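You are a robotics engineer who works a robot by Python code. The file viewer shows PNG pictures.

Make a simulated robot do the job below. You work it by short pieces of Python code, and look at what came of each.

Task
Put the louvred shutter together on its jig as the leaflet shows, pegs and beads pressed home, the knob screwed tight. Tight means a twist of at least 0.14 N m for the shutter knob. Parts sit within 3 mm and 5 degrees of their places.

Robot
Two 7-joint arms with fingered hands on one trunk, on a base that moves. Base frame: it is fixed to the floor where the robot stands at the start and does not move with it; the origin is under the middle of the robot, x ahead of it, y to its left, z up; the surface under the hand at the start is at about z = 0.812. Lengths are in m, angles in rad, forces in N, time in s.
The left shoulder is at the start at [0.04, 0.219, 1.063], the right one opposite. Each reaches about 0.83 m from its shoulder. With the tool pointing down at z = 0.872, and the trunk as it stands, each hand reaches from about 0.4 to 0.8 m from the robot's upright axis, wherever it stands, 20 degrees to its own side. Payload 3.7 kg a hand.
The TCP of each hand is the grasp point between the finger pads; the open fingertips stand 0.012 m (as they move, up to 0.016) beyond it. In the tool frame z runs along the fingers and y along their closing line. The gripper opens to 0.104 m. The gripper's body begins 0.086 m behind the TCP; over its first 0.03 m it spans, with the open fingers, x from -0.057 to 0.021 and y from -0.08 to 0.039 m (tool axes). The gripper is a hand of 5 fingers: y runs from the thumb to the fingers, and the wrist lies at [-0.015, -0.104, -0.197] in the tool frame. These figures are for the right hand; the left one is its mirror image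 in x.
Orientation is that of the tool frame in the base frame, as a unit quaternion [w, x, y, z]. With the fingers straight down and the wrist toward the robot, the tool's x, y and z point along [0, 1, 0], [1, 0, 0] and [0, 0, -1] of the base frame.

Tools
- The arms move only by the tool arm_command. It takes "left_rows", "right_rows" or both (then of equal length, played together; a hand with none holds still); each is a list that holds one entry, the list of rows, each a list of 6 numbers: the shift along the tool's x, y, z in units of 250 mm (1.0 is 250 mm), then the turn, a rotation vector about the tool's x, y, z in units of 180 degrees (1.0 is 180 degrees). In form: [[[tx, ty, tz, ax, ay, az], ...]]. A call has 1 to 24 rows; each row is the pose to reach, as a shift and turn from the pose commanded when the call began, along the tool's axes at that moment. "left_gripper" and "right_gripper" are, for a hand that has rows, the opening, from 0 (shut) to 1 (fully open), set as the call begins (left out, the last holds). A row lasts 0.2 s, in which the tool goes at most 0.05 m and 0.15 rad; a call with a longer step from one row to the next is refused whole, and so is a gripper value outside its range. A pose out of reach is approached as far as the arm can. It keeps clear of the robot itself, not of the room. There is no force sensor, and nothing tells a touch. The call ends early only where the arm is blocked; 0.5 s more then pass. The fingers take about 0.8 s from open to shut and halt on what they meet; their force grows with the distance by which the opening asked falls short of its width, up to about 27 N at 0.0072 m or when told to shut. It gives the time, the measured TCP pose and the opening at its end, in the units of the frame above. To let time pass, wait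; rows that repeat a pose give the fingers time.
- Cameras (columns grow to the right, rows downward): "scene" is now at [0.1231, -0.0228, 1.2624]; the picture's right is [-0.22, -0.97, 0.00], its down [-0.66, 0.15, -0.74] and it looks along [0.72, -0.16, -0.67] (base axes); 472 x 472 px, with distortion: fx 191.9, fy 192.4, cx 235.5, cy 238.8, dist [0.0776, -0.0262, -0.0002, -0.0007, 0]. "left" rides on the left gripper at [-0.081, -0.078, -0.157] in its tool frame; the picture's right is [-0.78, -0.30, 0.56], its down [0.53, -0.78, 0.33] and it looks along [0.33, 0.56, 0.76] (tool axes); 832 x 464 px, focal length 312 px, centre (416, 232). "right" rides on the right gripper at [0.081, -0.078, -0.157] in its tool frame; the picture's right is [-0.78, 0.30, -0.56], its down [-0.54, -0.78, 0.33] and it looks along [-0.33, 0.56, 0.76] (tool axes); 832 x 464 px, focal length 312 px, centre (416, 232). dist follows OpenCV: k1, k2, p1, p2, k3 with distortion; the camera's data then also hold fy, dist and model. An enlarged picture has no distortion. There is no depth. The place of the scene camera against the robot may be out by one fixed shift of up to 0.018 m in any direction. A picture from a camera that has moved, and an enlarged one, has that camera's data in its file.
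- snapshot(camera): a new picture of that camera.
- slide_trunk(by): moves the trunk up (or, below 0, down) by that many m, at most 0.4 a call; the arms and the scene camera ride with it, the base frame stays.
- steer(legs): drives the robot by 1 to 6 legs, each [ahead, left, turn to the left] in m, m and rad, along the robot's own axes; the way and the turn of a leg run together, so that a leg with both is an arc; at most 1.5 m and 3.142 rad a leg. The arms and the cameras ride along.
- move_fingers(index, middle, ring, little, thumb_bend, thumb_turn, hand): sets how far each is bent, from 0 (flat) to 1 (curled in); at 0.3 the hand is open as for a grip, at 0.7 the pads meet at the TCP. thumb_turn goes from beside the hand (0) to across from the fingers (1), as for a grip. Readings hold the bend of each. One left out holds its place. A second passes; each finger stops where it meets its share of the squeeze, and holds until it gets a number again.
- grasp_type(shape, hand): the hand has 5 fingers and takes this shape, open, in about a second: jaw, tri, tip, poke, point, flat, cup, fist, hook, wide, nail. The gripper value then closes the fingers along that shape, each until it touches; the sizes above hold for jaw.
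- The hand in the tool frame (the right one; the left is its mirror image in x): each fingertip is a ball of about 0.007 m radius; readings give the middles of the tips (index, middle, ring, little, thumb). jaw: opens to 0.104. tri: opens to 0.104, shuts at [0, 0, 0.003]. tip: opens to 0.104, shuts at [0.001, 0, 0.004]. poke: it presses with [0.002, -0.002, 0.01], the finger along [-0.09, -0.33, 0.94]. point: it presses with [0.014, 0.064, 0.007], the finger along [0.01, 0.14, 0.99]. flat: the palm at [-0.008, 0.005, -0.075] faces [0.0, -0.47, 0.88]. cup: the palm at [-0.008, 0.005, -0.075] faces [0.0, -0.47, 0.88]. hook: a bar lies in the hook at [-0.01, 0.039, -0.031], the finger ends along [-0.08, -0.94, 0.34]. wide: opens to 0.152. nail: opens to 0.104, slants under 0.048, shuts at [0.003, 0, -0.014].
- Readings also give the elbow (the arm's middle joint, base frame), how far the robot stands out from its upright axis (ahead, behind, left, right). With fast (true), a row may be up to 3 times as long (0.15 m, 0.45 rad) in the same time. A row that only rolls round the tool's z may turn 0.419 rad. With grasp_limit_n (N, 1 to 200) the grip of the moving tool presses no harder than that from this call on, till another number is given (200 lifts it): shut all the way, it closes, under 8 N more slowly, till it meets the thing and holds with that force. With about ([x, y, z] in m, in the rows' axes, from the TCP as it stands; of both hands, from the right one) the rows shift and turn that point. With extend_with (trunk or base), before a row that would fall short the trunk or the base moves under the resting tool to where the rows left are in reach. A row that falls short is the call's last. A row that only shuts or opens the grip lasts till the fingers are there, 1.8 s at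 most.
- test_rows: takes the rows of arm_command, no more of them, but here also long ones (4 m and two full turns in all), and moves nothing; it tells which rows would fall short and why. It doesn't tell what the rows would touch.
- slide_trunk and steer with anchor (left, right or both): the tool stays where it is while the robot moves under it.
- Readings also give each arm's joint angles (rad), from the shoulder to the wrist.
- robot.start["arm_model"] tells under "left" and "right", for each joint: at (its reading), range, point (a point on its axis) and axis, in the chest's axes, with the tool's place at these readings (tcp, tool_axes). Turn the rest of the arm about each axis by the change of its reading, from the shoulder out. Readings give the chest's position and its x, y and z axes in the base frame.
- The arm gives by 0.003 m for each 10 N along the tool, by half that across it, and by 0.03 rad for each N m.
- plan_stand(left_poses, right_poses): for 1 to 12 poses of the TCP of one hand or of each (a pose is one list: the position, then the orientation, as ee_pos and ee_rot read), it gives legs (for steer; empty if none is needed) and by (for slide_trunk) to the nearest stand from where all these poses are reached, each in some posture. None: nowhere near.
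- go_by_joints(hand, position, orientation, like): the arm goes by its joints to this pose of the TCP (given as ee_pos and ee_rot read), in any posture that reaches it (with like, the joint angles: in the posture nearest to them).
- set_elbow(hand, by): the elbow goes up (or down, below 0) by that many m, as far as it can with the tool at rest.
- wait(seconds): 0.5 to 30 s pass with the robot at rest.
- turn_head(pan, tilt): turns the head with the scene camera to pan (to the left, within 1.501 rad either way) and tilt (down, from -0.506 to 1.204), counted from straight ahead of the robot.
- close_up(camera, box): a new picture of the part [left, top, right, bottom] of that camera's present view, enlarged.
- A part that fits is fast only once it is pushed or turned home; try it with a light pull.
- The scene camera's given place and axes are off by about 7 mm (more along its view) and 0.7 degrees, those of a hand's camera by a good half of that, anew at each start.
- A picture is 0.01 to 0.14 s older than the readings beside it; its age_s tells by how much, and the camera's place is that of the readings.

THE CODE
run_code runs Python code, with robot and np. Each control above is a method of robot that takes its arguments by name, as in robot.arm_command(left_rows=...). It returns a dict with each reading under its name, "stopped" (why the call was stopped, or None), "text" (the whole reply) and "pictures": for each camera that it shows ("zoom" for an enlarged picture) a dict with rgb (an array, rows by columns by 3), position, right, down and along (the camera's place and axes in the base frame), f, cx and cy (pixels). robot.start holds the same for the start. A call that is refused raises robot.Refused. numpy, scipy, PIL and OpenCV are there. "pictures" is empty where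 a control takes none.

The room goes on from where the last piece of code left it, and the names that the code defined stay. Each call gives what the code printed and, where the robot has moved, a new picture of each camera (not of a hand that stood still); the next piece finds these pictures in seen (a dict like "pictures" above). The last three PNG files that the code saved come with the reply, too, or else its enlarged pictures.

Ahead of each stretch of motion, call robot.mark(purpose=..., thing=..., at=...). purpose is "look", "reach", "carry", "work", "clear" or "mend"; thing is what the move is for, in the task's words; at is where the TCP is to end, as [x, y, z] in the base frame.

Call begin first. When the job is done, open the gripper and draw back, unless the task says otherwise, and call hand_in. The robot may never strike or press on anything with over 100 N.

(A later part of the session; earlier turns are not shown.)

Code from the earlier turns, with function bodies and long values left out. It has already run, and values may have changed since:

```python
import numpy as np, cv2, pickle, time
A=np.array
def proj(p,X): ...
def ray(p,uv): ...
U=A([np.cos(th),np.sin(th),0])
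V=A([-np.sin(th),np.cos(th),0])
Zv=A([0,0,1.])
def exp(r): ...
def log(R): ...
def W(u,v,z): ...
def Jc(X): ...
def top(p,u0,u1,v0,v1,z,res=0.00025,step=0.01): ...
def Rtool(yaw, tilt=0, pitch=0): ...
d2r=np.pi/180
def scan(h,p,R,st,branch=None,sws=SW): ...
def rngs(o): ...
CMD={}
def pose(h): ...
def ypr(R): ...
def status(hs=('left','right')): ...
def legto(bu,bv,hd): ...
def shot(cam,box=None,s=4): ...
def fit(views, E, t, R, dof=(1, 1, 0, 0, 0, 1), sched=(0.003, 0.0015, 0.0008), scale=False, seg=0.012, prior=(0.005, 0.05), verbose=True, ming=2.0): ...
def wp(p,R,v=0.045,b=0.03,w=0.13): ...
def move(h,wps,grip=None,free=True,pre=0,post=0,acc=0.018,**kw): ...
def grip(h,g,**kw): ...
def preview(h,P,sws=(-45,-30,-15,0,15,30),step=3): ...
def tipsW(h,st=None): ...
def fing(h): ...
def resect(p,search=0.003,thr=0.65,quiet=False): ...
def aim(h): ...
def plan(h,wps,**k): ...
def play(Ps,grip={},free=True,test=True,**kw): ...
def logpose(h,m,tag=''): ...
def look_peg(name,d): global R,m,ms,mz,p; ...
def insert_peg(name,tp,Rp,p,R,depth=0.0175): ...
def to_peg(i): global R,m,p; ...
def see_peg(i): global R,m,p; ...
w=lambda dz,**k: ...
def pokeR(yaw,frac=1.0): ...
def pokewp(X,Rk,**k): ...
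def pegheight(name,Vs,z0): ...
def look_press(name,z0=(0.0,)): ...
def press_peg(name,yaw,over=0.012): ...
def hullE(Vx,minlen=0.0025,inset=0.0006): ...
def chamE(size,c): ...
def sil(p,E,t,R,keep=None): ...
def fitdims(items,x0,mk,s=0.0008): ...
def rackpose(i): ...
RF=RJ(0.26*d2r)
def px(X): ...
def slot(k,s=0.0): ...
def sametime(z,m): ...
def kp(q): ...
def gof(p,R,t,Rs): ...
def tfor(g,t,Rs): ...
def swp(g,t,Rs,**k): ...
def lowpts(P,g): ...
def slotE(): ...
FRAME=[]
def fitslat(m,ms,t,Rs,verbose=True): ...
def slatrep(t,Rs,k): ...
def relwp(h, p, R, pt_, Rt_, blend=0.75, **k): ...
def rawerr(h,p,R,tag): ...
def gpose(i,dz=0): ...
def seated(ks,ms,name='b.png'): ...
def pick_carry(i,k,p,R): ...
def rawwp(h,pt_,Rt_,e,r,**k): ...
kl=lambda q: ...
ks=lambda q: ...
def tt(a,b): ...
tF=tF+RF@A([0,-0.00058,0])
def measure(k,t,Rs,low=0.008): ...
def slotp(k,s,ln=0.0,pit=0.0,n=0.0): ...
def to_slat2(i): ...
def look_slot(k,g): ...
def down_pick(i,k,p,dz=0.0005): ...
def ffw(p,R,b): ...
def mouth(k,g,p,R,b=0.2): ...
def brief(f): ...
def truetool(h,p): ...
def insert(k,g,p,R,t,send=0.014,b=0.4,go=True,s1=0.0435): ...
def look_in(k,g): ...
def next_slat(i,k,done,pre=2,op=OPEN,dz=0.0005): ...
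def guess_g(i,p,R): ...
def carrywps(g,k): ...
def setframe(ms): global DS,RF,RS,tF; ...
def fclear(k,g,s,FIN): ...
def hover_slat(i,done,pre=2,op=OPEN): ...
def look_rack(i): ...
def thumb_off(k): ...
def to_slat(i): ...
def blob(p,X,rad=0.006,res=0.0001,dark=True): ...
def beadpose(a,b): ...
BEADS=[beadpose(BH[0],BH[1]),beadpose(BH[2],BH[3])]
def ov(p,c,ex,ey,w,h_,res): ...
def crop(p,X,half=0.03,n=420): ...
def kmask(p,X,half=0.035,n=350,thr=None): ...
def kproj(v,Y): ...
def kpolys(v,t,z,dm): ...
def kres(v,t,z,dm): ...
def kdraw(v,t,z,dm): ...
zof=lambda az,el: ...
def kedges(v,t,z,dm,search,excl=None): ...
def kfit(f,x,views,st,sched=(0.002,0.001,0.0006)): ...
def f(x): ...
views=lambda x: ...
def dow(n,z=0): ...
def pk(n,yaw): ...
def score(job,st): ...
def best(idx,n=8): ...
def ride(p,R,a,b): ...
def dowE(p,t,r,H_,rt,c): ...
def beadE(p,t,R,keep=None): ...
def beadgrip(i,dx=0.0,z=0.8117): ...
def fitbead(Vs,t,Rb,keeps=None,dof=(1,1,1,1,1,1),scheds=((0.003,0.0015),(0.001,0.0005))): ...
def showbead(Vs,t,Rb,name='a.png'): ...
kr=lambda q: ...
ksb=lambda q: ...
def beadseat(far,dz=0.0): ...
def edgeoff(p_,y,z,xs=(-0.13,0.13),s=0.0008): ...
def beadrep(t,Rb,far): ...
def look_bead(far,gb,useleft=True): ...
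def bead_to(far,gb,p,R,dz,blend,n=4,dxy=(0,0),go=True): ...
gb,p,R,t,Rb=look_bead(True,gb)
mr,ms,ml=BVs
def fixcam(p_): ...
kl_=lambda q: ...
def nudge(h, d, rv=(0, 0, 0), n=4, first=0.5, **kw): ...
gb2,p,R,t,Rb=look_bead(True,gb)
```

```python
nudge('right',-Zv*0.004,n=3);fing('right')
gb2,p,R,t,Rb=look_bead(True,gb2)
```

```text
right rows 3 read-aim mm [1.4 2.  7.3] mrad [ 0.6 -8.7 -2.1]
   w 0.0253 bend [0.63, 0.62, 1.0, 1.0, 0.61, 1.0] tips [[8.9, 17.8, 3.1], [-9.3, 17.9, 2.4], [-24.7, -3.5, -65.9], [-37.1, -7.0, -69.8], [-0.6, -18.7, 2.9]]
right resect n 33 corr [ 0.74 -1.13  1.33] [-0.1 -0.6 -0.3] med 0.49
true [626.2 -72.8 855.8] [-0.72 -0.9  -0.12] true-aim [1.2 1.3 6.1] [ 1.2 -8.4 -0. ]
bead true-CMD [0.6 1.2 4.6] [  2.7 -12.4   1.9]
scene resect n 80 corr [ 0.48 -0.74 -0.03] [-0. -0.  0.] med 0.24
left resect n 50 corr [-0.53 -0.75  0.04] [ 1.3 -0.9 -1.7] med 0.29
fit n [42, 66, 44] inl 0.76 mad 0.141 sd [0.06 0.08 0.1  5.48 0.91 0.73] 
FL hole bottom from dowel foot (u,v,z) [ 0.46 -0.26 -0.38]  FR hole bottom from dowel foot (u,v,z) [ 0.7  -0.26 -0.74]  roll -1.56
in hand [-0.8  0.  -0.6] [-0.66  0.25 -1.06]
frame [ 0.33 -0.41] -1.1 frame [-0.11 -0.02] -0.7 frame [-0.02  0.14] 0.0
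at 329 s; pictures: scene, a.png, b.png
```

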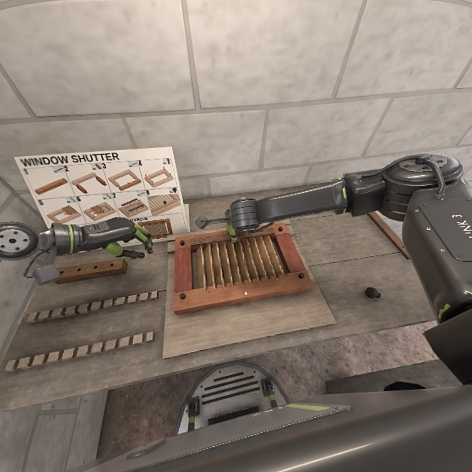

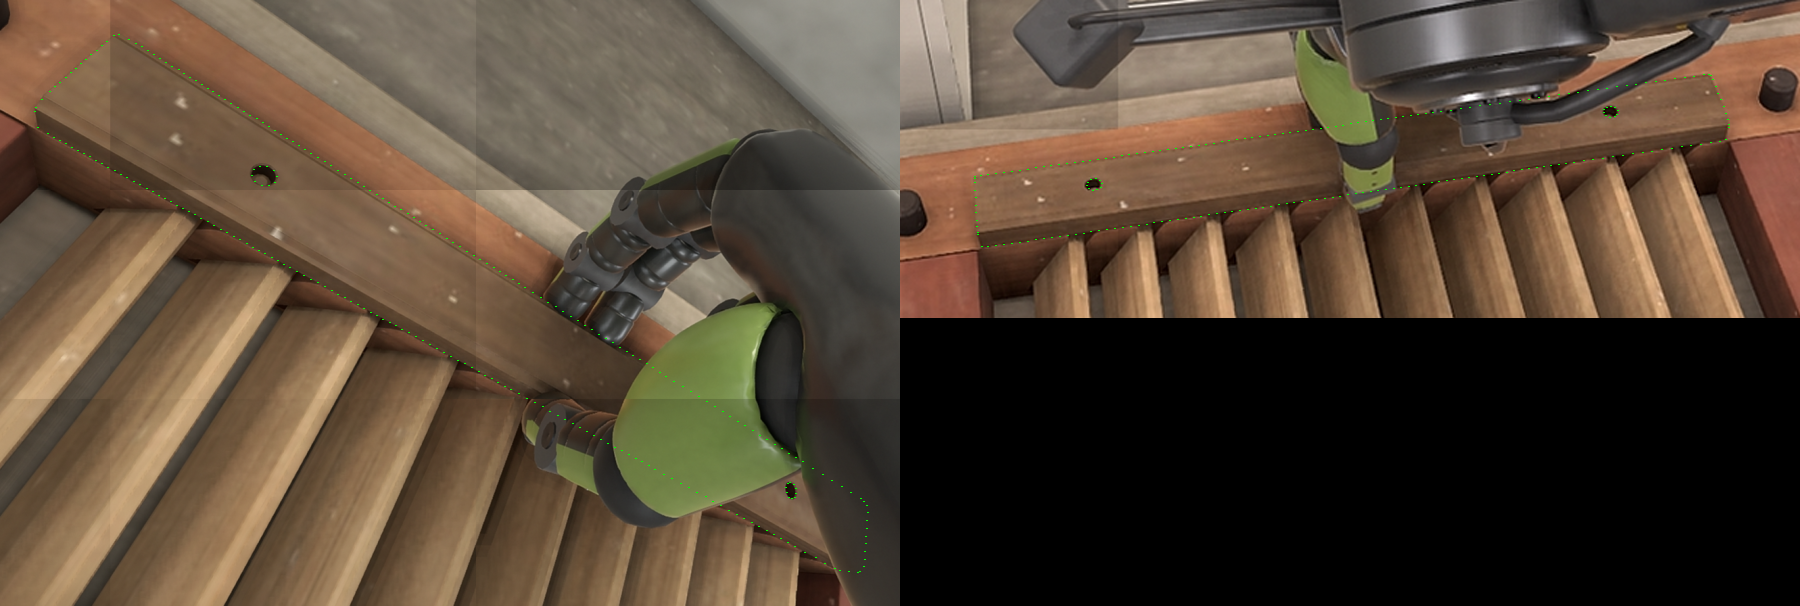

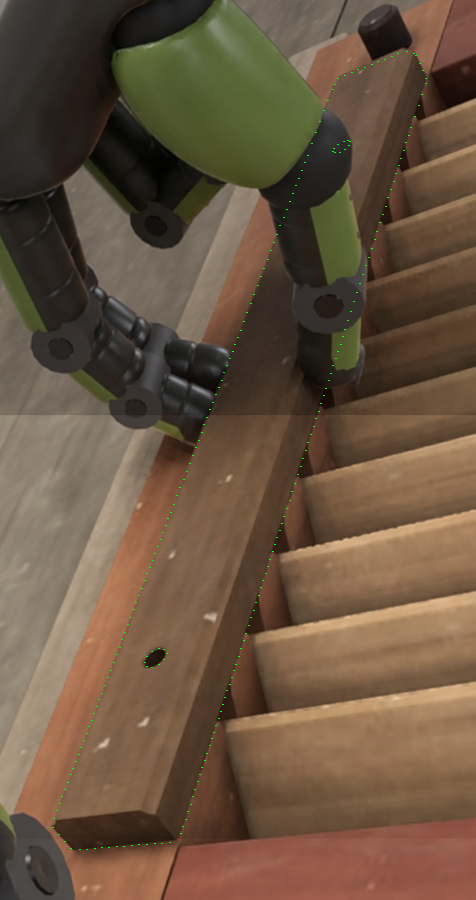

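```python
import inspect
status()
```

```text
t 329.0 base [0.0946 0.0069] 0.02 chest z 1.1762
left [0.5498 0.1753 0.9339] [-58.73 -19.31  -5.33] w 0.0094 q [ 0.96   1.124 -1.117  1.908  1.847 -0.682 -0.572] sw -8 elb [0.255 0.506 1.096] clr [0.741 0.159 0.256]
right [ 0.6264 -0.0721  0.857 ] [-0.84 -0.91 -0.15] w 0.0253 q [ 1.506  0.518 -1.895  1.778 -2.414  1.161 -1.548] sw 11 elb [ 0.426 -0.347  1.153] clr [0.248 0.751 0.224]
at 329 s; pictures: none, as the robot has not moved
```

```python
import dis
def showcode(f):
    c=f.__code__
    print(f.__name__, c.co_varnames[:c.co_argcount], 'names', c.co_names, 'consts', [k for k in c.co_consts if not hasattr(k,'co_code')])
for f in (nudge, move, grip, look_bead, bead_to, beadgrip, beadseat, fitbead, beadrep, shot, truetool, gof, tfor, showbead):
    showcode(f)
print(type(CMD) if 'CMD' in globals() else None)
try:
    print(CMD)
except Exception as e: print(e)
print(gb)
```

```text
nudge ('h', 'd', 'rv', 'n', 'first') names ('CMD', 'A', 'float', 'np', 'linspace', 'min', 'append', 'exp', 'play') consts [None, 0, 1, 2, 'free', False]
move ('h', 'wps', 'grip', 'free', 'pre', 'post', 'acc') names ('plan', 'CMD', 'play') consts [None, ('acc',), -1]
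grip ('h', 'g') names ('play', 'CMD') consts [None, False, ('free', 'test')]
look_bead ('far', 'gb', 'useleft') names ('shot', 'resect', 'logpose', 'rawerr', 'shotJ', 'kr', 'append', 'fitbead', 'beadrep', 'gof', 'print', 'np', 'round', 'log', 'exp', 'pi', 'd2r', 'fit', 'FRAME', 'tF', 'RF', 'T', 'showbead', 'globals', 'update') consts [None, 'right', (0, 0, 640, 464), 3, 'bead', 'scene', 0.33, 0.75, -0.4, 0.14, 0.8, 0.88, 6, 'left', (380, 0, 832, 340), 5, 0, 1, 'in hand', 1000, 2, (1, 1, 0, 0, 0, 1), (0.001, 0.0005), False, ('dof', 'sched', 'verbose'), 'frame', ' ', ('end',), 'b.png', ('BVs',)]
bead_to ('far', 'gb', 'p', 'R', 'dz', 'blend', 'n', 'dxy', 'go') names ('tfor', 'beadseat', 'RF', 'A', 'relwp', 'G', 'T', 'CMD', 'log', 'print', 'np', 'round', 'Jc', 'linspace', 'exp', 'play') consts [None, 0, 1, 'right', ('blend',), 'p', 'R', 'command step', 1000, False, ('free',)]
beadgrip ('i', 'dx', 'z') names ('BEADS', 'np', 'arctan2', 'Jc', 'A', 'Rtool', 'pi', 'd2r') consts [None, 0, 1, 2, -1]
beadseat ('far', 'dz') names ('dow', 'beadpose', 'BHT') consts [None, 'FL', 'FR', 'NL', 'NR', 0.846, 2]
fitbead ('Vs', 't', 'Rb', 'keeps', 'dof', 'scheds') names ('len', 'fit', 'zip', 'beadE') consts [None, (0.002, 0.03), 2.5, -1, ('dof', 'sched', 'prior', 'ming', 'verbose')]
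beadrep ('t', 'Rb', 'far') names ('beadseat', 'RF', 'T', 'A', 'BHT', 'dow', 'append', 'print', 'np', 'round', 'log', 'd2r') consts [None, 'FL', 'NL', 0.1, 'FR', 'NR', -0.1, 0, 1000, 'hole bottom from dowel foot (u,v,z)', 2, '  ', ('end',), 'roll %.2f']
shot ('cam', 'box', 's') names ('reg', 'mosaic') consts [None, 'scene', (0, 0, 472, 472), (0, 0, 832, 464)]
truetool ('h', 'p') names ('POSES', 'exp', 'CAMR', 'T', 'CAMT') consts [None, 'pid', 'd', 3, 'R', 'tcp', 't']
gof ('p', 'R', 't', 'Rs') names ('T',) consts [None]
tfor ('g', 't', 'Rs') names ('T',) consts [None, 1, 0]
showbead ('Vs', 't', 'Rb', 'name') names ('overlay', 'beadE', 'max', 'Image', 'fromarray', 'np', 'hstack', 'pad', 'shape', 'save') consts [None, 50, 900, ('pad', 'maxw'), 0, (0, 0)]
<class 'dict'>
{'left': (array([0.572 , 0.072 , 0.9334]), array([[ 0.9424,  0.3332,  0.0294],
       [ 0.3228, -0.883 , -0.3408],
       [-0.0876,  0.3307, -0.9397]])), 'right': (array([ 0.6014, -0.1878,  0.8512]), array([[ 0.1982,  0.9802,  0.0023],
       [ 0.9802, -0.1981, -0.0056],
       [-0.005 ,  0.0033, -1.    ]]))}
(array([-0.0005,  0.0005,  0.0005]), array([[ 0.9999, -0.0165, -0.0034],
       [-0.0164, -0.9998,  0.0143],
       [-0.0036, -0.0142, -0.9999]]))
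at 329 s; pictures: none, as the robot has not moved
```

```python
ref0=shot('left',(380,0,832,340),5)
print(type(ref0))
robot.mark(purpose="work", thing="far bead (light pull)", at=[round(float(x),4) for x in CMD['right'][0]+A([0,0,0.0085])])
r=nudge('right',A([0,0,0.0085]),n=3,first=0.45)
status()
out=look_bead(True,gb)
```

```text
<class 'dict'>
right rows 3 read-aim mm [ 2.1 -0.1  0.1] mrad [-4.5  0.8 -2.2]
t 330.0 base [0.0947 0.0069] 0.02 chest z 1.1757
left [0.55   0.1751 0.934 ] [-58.73 -19.31  -5.33] w 0.0094 q [ 0.96   1.127 -1.117  1.913  1.847 -0.681 -0.571] sw -8 elb [0.257 0.507 1.096] clr [0.74  0.158 0.255]
right [ 0.6271 -0.0742  0.8583] [-0.84 -0.37 -0.45] w 0.0244 q [ 1.513  0.52  -1.894  1.785 -2.4    1.169 -1.555] sw 12 elb [ 0.429 -0.348  1.154] clr [0.249 0.751 0.226]
right resect n 35 corr [ 0.18 -0.69  0.63] [0.1 0.2 0.4] med 0.38
true [625.6 -73.1 857.4] [-0.75 -0.36 -0.37] true-aim [ 0.6  1.  -0.9] [-3.   0.9 -0.5]
bead true-CMD [-0.1  0.9 -2.3] [-1.4 -3.   1.4]
scene resect n 83 corr [ 0.53 -0.76 -0.08] [0.1 0.  0.1] med 0.25
left resect n 19 corr [-0.82 -0.43 -0.83] [ 0.2 -0.3 -1.1] med 0.69
fit n [42, 61, 45] inl 0.73 mad 0.170 sd [0.06 0.08 0.1  6.43 0.87 0.6 ] 
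FL hole bottom from dowel foot (u,v,z) [-0.36 -0.07  0.96]  FR hole bottom from dowel foot (u,v,z) [-0.31 -0.07  0.58]  roll -1.16
in hand [-0.3 -0.1 -0.4] [-0.8   0.49 -1.03]
frame [ 0.47 -0.34] 0.3 frame [-0.1  -0.07] -0.5 frame [-0.06 -0.32] -1.6
at 330 s; pictures: scene, a.png, b.png
```

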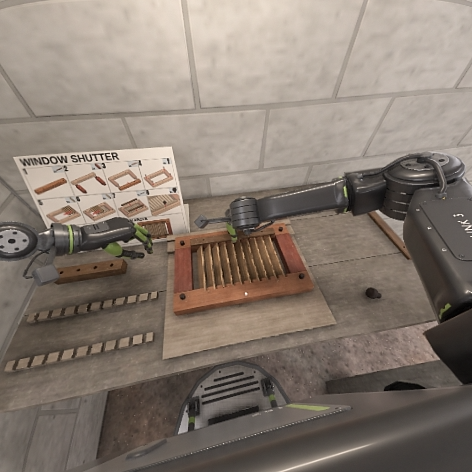

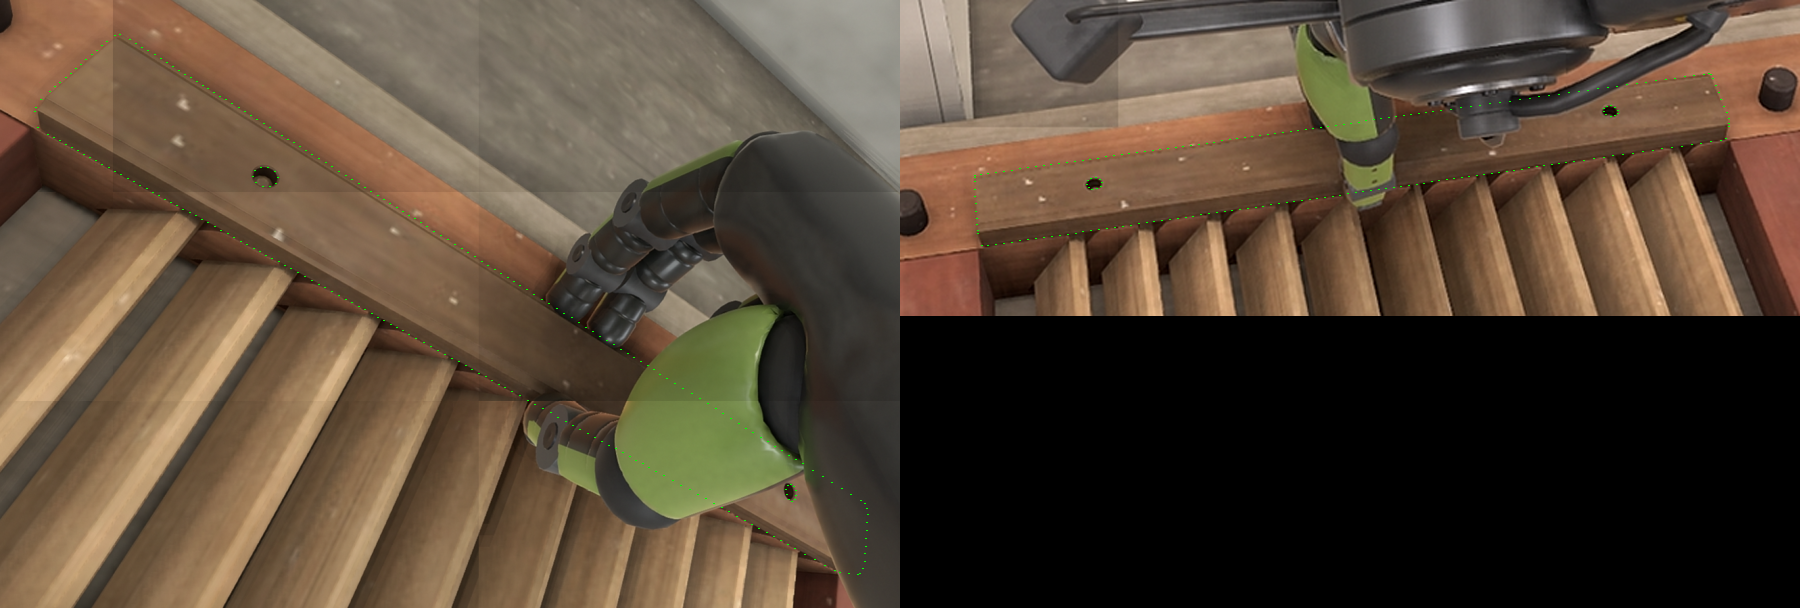

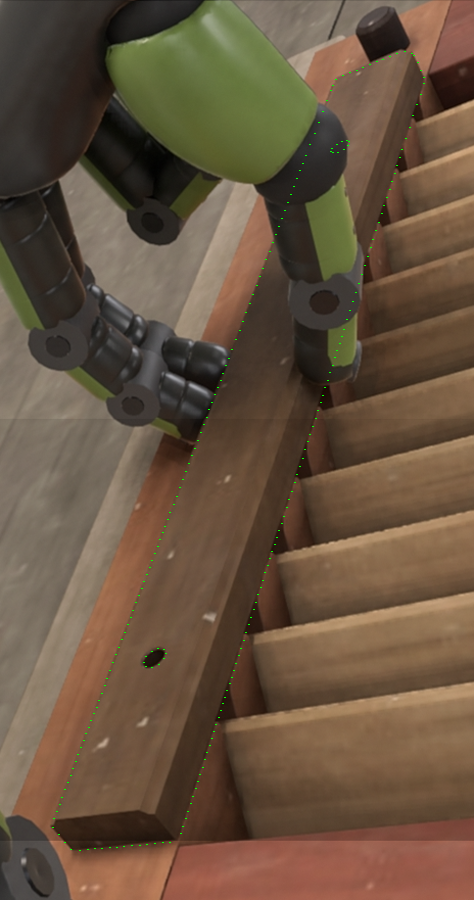

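```python
import cv2
from PIL import Image
ref1=shot('left',(380,0,832,340),5)
print(ref0.keys(), ref0['rgb'].shape)
def flow(a,b,pts,win=40):
    ga=cv2.cvtColor(a['rgb'].astype(np.uint8),cv2.COLOR_RGB2GRAY); gb_=cv2.cvtColor(b['rgb'].astype(np.uint8),cv2.COLOR_RGB2GRAY)
    p0=np.array(pts,np.float32).reshape(-1,1,2)
    p1,st,er=cv2.calcOpticalFlowPyrLK(ga,gb_,p0,None,winSize=(win,win),maxLevel=2)
    return (p1-p0).reshape(-1,2)
Image.fromarray(ref0['rgb'].astype(np.uint8)).resize((1130,850)).save('a.png')
```

```text
dict_keys(['position', 'right', 'down', 'along', 'f', 'cx', 'cy', 'age_s', 'rgb', 'cam', 'pid']) (1694, 2251, 3)
at 330 s; pictures: a.png
```

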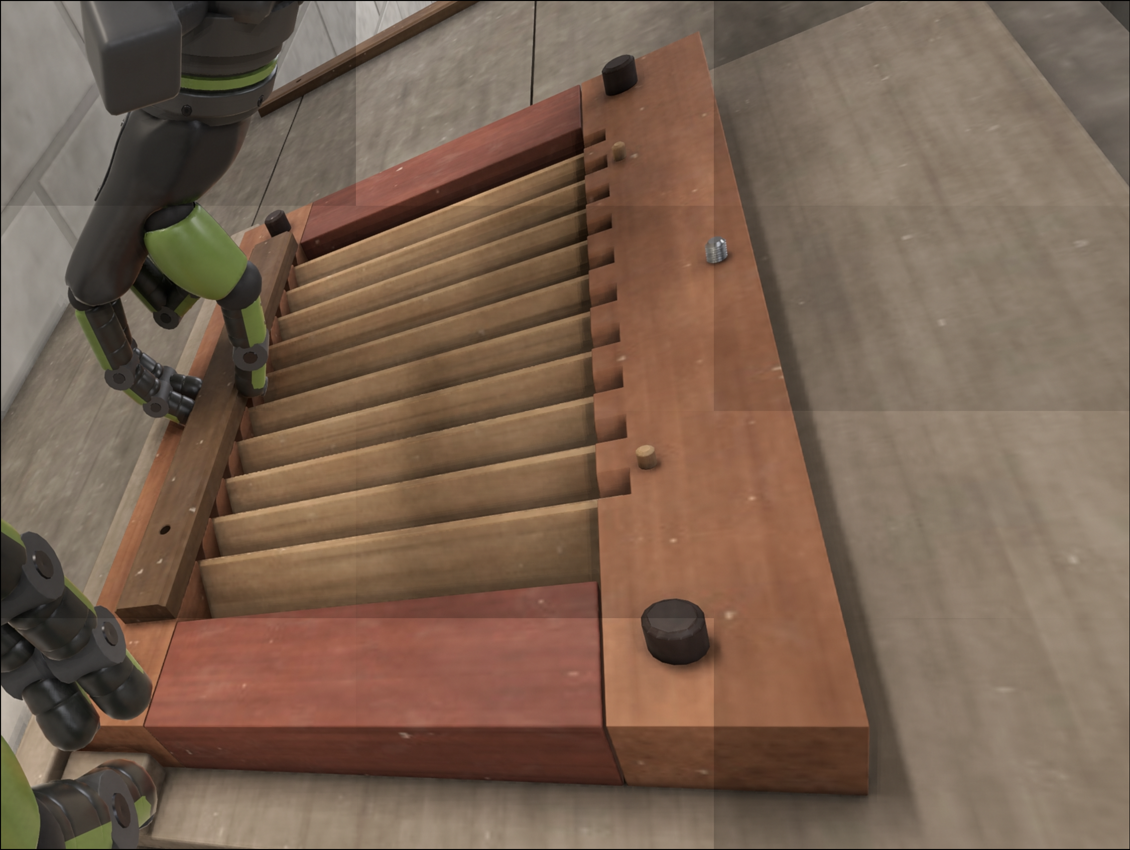

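```python
k=2251/1130
FP={'beadhole':(165,529),'beadspeck':(192,510),'beadend':(168,608),'beadfar':(288,238),'farpeg':(277,222),'slatL':(203,562),'slat3':(230,480),'railcorner':(178,622),'railspeck':(403,735),'NLdowel':(646,457),'stud':(716,250),'NLpeg':(675,625),'jigspeck':(1073,559),'jigspeck2':(941,322),'jig3':(992,128),'corner':(866,727),'railspeck2':(399,169)}
def showflow(a,b):
    fl=flow(a,b,[(x*k,y*k) for x,y in FP.values()],61)
    for n,f in zip(FP,fl): print(n,np.round(f,2),end=' | ')
    print()
showflow(ref0,ref1)
print(ref0['f'], np.linalg.norm(ref0['position']-W(0.626,0.026,0.857)))
```

```text
beadhole [ 3.62 -2.79] | beadspeck [ 3.83 -2.78] | beadend [ 3.87 -2.21] | beadfar [ 3.32 -3.26] | farpeg [ 3.07 -3.2 ] | slatL [ 3.62 -2.4 ] | slat3 [ 3.39 -2.59] | railcorner [ 3.74 -1.56] | railspeck [ 5.43 -2.51] | NLdowel [ 7.76 -2.91] | stud [ 7.42 -3.59] | NLpeg [ 9.05 -2.54] | jigspeck [14.03 -3.43] | jigspeck2 [ 8.88 -2.73] | jig3 [10.14 -4.56] | corner [11.57 -2.34] | railspeck2 [ 3.48 -2.99] | 
1556.8 0.3647651373993091
at 330 s; pictures: none, as the robot has not moved
```

```python
r=nudge('right',A([0,0,0.003]),n=2,first=0.7)
ref2=shot('left',(380,0,832,340),5)
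showflow(ref1,ref2)
out=look_bead(True,gb)
```

```text
right rows 2 read-aim mm [ 1.3  0.8 -2.7] mrad [-4.5  0.8 -2.2]
beadhole [-0.09 -1.07] | beadspeck [ 0.01 -1.1 ] | beadend [ 0.01 -1.07] | beadfar [ 0.18 -1.25] | farpeg [ 0.19 -1.28] | slatL [-0.15 -1.02] | slat3 [ 0.13 -1.18] | railcorner [ 0.19 -0.96] | railspeck [0.49 1.29] | NLdowel [-0.63  0.36] | stud [-0.41  0.35] | NLpeg [-1.06  1.5 ] | jigspeck [0.13 0.61] | jigspeck2 [-0.01  0.87] | jig3 [-0.49  0.26] | corner [0.3  1.32] | railspeck2 [ 0.7 -0.5] | 
right resect n 35 corr [ 0.22 -0.69 -0.23] [-0.3 -0.1 -0.3] med 0.20
true [625.1 -73.4 858.6] [-0.73 -0.25 -0.35] true-aim [ 0.1  0.7 -2.7] [-2.6  2.9 -0.2]
bead true-CMD [-0.6  0.7 -4.1] [-1.1 -1.   1.7]
scene resect n 82 corr [ 0.48 -0.75 -0.08] [ 0.  -0.1  0.1] med 0.25
left resect n 17 corr [-0.85 -0.42 -0.84] [ 0.2 -0.2 -0.9] med 0.49
fit n [45, 64, 42] inl 0.73 mad 0.162 sd [0.06 0.07 0.09 6.32 0.79 0.63] 
FL hole bottom from dowel foot (u,v,z) [-0.44 -0.27  1.02]  FR hole bottom from dowel foot (u,v,z) [-0.28 -0.27  0.42]  roll -1.11
in hand [-0.3  0.3  0.9] [-0.86  0.53 -1.05]
frame [0.2  0.02] -0.7 frame [-0.07 -0.17] -0.7 frame [-0.05 -0.3 ] -1.4
at 331 s; pictures: scene, a.png, b.png
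```

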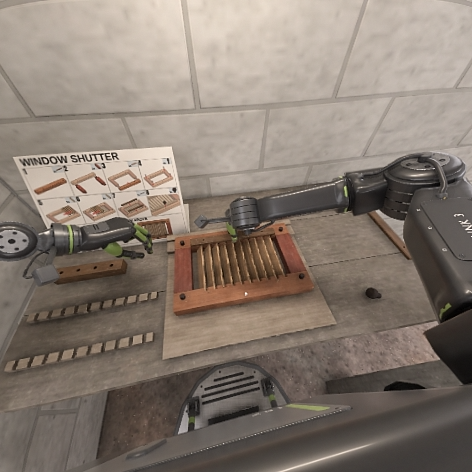

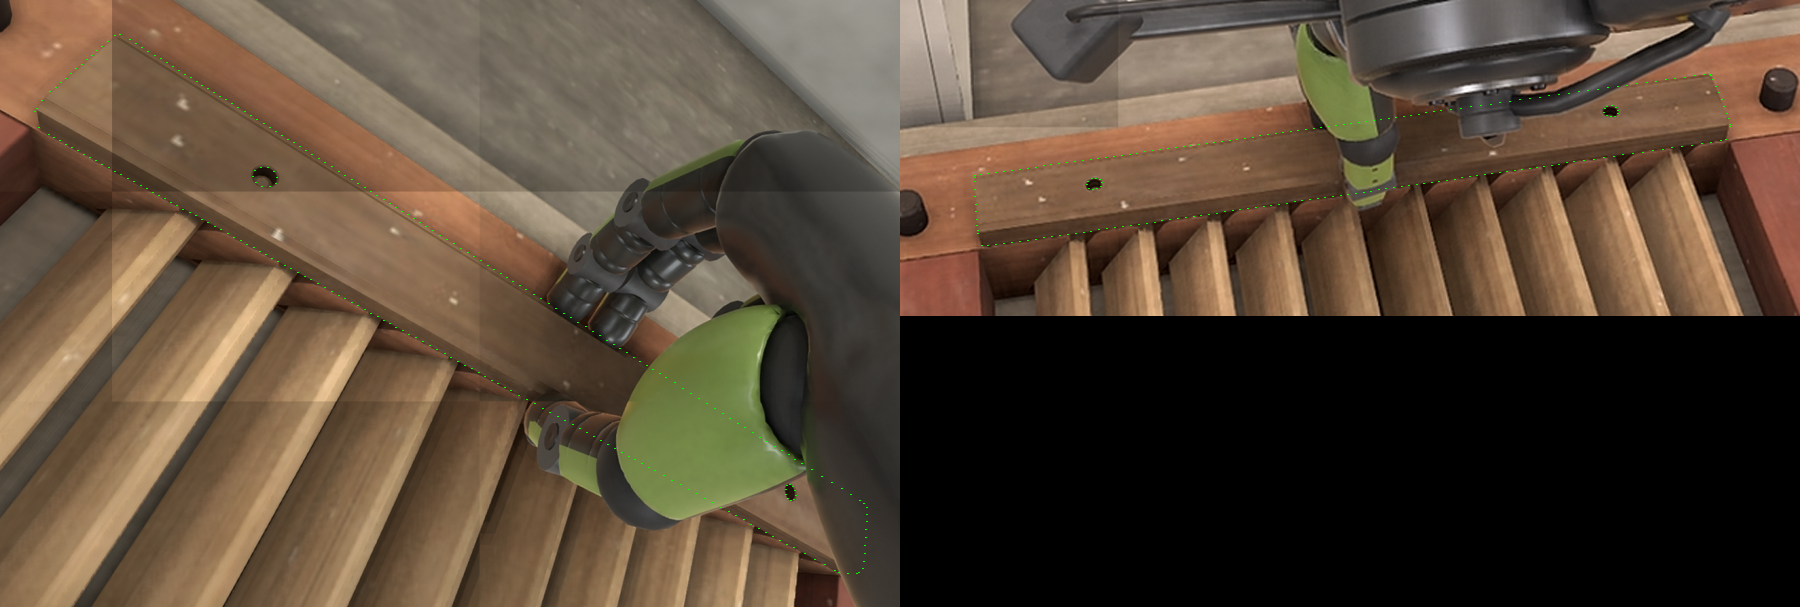

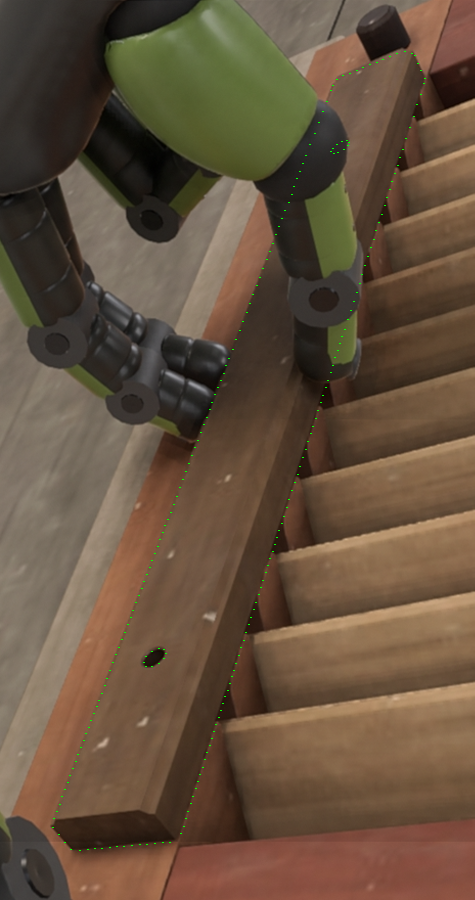

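```python
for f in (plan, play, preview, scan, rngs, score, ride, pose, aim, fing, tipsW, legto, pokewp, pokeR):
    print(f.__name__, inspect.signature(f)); 
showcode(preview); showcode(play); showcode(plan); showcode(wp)
print(BEADS)
print(beadgrip(1,0.02,0.8112))
print(aim('right'))
```

```text
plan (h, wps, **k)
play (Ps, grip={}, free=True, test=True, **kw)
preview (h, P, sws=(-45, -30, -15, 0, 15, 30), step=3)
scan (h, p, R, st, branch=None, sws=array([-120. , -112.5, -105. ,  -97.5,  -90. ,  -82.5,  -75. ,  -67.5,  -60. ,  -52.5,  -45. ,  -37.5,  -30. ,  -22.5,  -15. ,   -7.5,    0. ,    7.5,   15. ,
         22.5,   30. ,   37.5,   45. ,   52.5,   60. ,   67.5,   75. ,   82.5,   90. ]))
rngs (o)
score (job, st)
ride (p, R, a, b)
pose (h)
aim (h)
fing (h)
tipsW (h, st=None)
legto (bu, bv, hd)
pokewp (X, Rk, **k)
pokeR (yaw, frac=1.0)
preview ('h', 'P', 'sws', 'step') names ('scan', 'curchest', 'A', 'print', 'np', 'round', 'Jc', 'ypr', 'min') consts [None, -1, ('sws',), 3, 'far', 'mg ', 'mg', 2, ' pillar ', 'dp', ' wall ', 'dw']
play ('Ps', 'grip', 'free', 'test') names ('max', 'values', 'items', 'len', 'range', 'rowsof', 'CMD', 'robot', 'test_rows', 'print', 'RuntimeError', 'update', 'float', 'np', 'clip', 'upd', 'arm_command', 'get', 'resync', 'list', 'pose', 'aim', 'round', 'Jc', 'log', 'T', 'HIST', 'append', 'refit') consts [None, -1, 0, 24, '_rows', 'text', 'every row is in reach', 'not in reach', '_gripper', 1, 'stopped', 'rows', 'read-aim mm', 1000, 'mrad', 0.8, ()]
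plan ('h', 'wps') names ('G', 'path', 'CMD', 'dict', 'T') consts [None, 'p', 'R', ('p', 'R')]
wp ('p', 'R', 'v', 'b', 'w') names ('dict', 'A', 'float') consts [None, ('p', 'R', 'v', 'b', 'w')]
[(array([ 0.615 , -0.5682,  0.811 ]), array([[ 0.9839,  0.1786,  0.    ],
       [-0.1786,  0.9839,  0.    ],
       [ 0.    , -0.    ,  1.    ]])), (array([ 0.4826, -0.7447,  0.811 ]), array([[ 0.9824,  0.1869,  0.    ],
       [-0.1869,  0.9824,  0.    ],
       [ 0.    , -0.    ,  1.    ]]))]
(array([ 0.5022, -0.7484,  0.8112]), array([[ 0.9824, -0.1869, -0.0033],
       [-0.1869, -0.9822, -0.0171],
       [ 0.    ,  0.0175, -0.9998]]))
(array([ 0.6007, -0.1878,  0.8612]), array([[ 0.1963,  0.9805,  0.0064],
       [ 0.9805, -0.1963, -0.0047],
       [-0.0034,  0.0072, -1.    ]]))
at 331 s; pictures: none, as the robot has not moved
```

```python
pg,Rg=beadgrip(1,0.02,0.8112)
print(Jc(pg), ypr(Rg))
p0,R0=aim('right')
j0=Jc(p0)
wps=[wp(W(j0[0],j0[1],0.895),R0,v=0.03,b=0.025),
     wp(W(0.635,-0.30,0.905),Rtool(-35*d2r,0,0),v=0.05,b=0.06),
     wp(pg+A([0,0,0.062]),Rg,v=0.05,b=0.035),
     wp(pg+A([0,0,0.021]),Rg,v=0.02)]
P=plan('right',wps)
print(len(P))
preview('right',P)
# later placing
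gb2=gof(pg,Rg,*BEADS[1])
pt,Rt=tfor(gb2,*beadseat(False,0.0))
print('near place',Jc(pt),ypr(Rt))
preview('right',[(pt+A([0,0,0.04]),Rt),(pt,Rt),(pt-A([0,0,0.006]),Rt)],step=1)
```

```text
[ 0.6313 -0.6433  0.8112] [-90.1719  -1.       0.    ]
15
[ 0.629 -0.139  0.899] [-11.  -0.  -0.] mg [0.04 0.2  0.35 0.47 0.58 0.33] pillar [0.23 0.21 0.21 0.21 0.22 0.24] wall 1.0
[ 0.634 -0.288  0.905] [-33.   0.  -0.] mg [0.01 0.19 0.35 0.49 0.58 0.22] pillar [0.17 0.15 0.14 0.15 0.16 0.18] wall 1.06
[ 0.634 -0.437  0.894] [-57.  -0.  -0.] mg [-0.05  0.15  0.33  0.5   0.6   0.16] pillar [0.14 0.11 0.1  0.11 0.12 0.14] wall 1.09
[ 0.632 -0.585  0.881] [-81.  -1.  -0.] mg [-0.11  0.1   0.32  0.52  0.72  0.31] pillar [0.14 0.13 0.12 0.11 0.12 0.14] wall 1.1
[ 0.631 -0.643  0.835] [-90.  -1.  -0.] mg [-0.16  0.07  0.3   0.53  0.6   0.53] pillar [0.17 0.16 0.16 0.16 0.16 0.17] wall 1.09
near place [ 0.447  -0.0543  0.8572] [ 0.3047 -1.      0.    ]
[ 0.447 -0.054  0.897] [ 0. -1.  0.] mg [-0.1   0.05  0.11  0.11  0.11  0.11] pillar [0.23 0.23 0.24 0.25 0.26 0.28] wall 0.96
[ 0.447 -0.054  0.857] [ 0. -1.  0.] mg [-0.19 -0.03  0.1   0.16  0.16  0.16] pillar [0.21 0.22 0.23 0.25 0.26 0.28] wall 0.95
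[ 0.447 -0.054  0.851] [ 0. -1.  0.] mg [-0.2  -0.05  0.09  0.17  0.17  0.17] pillar [0.2  0.21 0.23 0.25 0.27 0.28] wall 0.95
at 331 s; pictures: none, as the robot has not moved
```

```python
robot.mark(purpose="clear", thing="far bead", at=[round(float(x),4) for x in W(j0[0],j0[1],0.895)])
r=nudge('right',A([0,0,-0.003]),n=2,first=0.7,grip={'right':0.039/0.104})
robot.mark(purpose="reach", thing="second bead", at=[round(float(x),4) for x in pg])
r=move('right',wps)
status()
Vr=shot('right',(0,0,832,464),3)
Image.fromarray(Vr['rgb'].astype(np.uint8)).resize((1664,928)).save('a.png')
```

```text
right rows 2 read-aim mm [0.  0.1 0.3] mrad [-4.5  0.8 -2.2]
right rows 15 read-aim mm [-0.2 -2.1 -1.1] mrad [1.  4.5 5.7]
t 335.8 base [0.0946 0.0069] 0.02 chest z 1.176
left [0.5498 0.1732 0.9336] [-58.67 -19.12  -5.07] w 0.0094 q [ 0.96   1.127 -1.117  1.911  1.847 -0.682 -0.572] sw -8 elb [0.256 0.506 1.097] clr [0.74  0.159 0.256]
right [ 0.6311 -0.6453  0.8311] [-89.84  -0.94  -0.26] w 0.0398 q [ 1.365  0.895 -1.85   0.641 -2.004  1.124 -1.546] sw 22 elb [ 0.353 -0.445  1.127] clr [0.161 0.879 0.198]
at 336 s; pictures: scene, right, a.png
```

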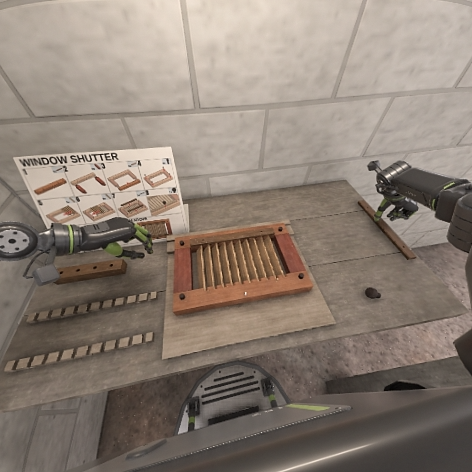

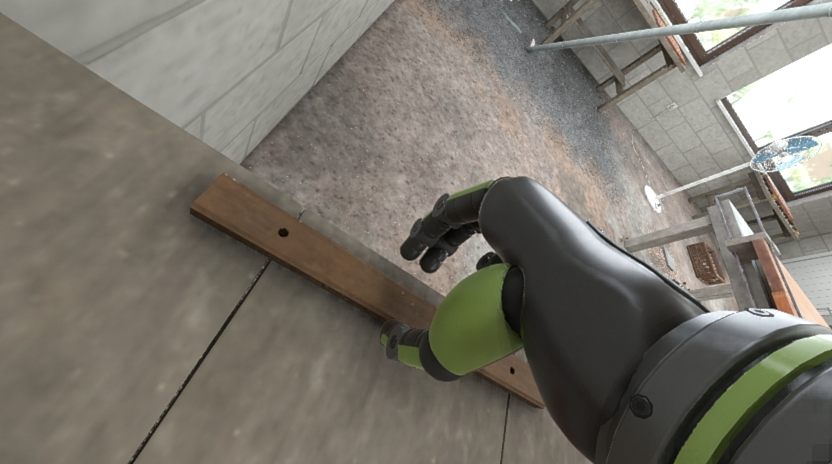

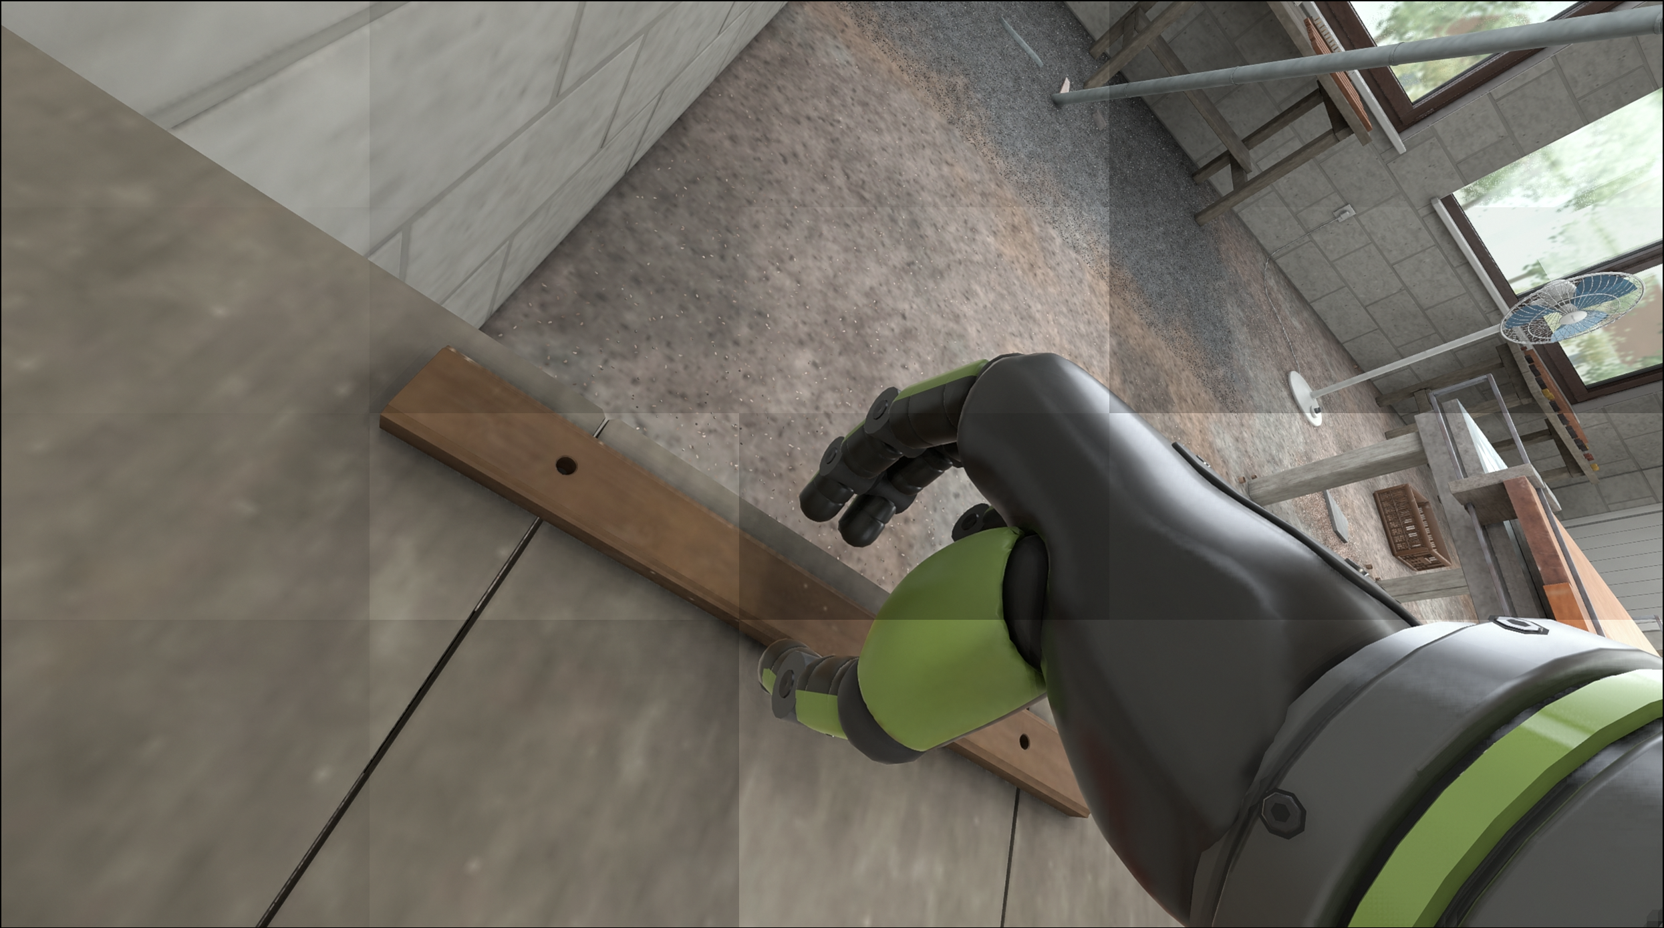

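```python
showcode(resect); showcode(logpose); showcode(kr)
Vr=shot('right',(100,100,640,464),4)
tb,Rb=BEADS[1]
res=fitbead([Vr],tb,Rb,scheds=((0.005,0.003),(0.003,0.0015),(0.001,0.0005)))
print(type(res),len(res))
tb2,Rb2=res[0],res[1]
print(Jc(tb2),Jc(tb), log(Rb2@Rb.T)/d2r)
pt_,Rt_=truetool('right',Vr)
print(Jc(pt_),ypr(Rt_))
g=gof(pt_,Rt_,tb2,Rb2); print(g, gb2)
showbead([Vr],tb2,Rb2,'a.png')
```

```text
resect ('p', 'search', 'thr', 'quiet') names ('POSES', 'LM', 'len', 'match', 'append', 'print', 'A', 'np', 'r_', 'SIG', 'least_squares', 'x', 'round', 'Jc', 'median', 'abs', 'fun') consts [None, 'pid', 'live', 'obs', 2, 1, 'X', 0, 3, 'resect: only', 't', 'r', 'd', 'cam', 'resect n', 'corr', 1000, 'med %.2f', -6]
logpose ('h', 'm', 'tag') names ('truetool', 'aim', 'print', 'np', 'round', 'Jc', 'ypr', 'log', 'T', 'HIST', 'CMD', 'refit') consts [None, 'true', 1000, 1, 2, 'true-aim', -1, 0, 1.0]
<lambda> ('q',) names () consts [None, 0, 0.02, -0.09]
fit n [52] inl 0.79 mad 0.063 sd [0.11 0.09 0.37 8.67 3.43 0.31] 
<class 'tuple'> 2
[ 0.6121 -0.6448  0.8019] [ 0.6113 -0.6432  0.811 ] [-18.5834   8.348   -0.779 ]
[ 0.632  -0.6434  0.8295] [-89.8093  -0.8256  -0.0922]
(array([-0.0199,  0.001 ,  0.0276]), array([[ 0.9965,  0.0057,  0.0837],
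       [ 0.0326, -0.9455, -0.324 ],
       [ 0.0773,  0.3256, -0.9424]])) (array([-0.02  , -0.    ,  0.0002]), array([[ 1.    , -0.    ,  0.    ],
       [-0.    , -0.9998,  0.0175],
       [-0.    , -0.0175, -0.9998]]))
at 336 s; pictures: a.png
```

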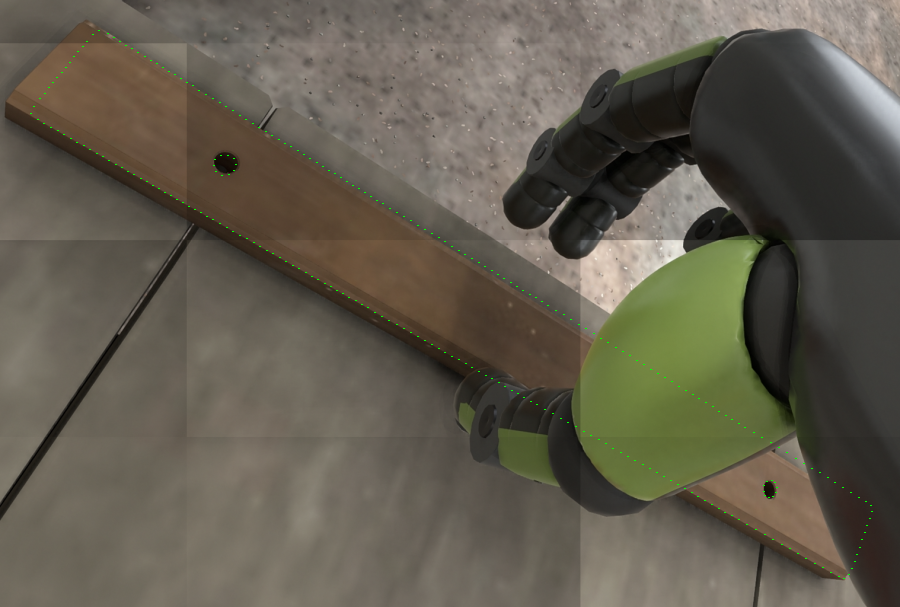

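```python
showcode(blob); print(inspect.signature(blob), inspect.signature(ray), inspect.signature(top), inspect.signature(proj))
for dof in ((1,1,0,0,0,1),(1,1,1,0,0,1)):
    res=fitbead([Vr],tb,Rb,dof=dof,scheds=((0.002,0.001),(0.001,0.0005)))
    tb2,Rb2=res
    print(Jc(tb2),Jc(tb), log(Rb2@Rb.T)/d2r)
    g=gof(pt_,Rt_,tb2,Rb2); print(g[0]*1000)
res=fitbead([Vr],tb2,Rb2,scheds=((0.001,0.0005),))
tb3,Rb3=res
print(Jc(tb3), log(Rb3@Rb.T)/d2r, gof(pt_,Rt_,tb3,Rb3)[0]*1000)
showbead([Vr],tb2,Rb2,'a.png')
```

```text
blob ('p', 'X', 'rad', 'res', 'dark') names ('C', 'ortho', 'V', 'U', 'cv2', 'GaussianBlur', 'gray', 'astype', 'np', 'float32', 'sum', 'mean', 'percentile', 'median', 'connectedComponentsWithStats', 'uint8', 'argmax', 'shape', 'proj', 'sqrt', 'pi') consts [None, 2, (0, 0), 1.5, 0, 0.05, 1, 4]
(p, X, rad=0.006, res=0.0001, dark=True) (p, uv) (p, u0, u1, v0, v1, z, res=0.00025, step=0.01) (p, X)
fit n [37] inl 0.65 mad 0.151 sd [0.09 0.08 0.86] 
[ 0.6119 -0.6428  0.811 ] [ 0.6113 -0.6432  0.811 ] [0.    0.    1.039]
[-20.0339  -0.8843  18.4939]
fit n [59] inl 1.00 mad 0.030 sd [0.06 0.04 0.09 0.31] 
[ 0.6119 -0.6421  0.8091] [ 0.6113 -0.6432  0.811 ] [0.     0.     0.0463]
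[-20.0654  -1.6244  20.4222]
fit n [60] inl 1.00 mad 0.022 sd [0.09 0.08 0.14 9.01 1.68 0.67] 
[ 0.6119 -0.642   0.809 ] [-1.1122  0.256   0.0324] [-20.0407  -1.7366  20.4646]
at 336 s; pictures: a.png
```

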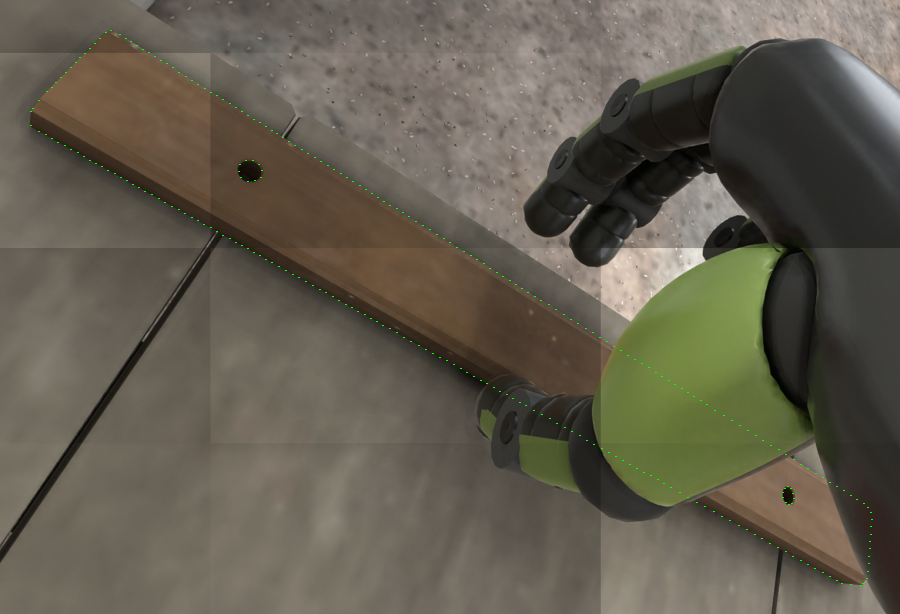

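```python
r=move('right',[wp(pg+0.0005*V,Rg,v=0.007)],grip=0.035/0.104,free=False)
status()
Vr=shot('right',(100,100,640,464),4)
pt_,Rt_=truetool('right',Vr)
tb2,Rb2=fitbead([Vr],tb2,Rb2,dof=(1,1,1,0,0,1),scheds=((0.002,0.001),(0.001,0.0005)))
print(Jc(pt_),Jc(tb2),gof(pt_,Rt_,tb2,Rb2)[0]*1000)
showbead([Vr],tb2,Rb2,'a.png')
```

```text
right rows 4 read-aim mm [-0.8  1.2  1.7] mrad [-0.1 -5.7 -6.3]
t 337.0 base [0.0946 0.0069] 0.02 chest z 1.176
left [0.5497 0.1734 0.9336] [-58.67 -19.12  -5.07] w 0.0094 q [ 0.96   1.127 -1.117  1.911  1.847 -0.682 -0.572] sw -8 elb [0.256 0.506 1.097] clr [0.74  0.159 0.256]
right [ 0.6305 -0.6416  0.8129] [-90.54  -1.     0.33] w 0.0355 q [ 1.319  0.869 -1.847  0.604 -1.995  1.091 -1.522] sw 23 elb [ 0.357 -0.439  1.116] clr [0.166 0.878 0.179]
fit n [36] inl 0.72 mad 0.143 sd [0.08 0.15 0.21 0.96] 
[ 0.6302 -0.642   0.8121] [ 0.6112 -0.6428  0.81  ] [-19.038    0.9042   2.0557]
at 337 s; pictures: scene, right, a.png
```

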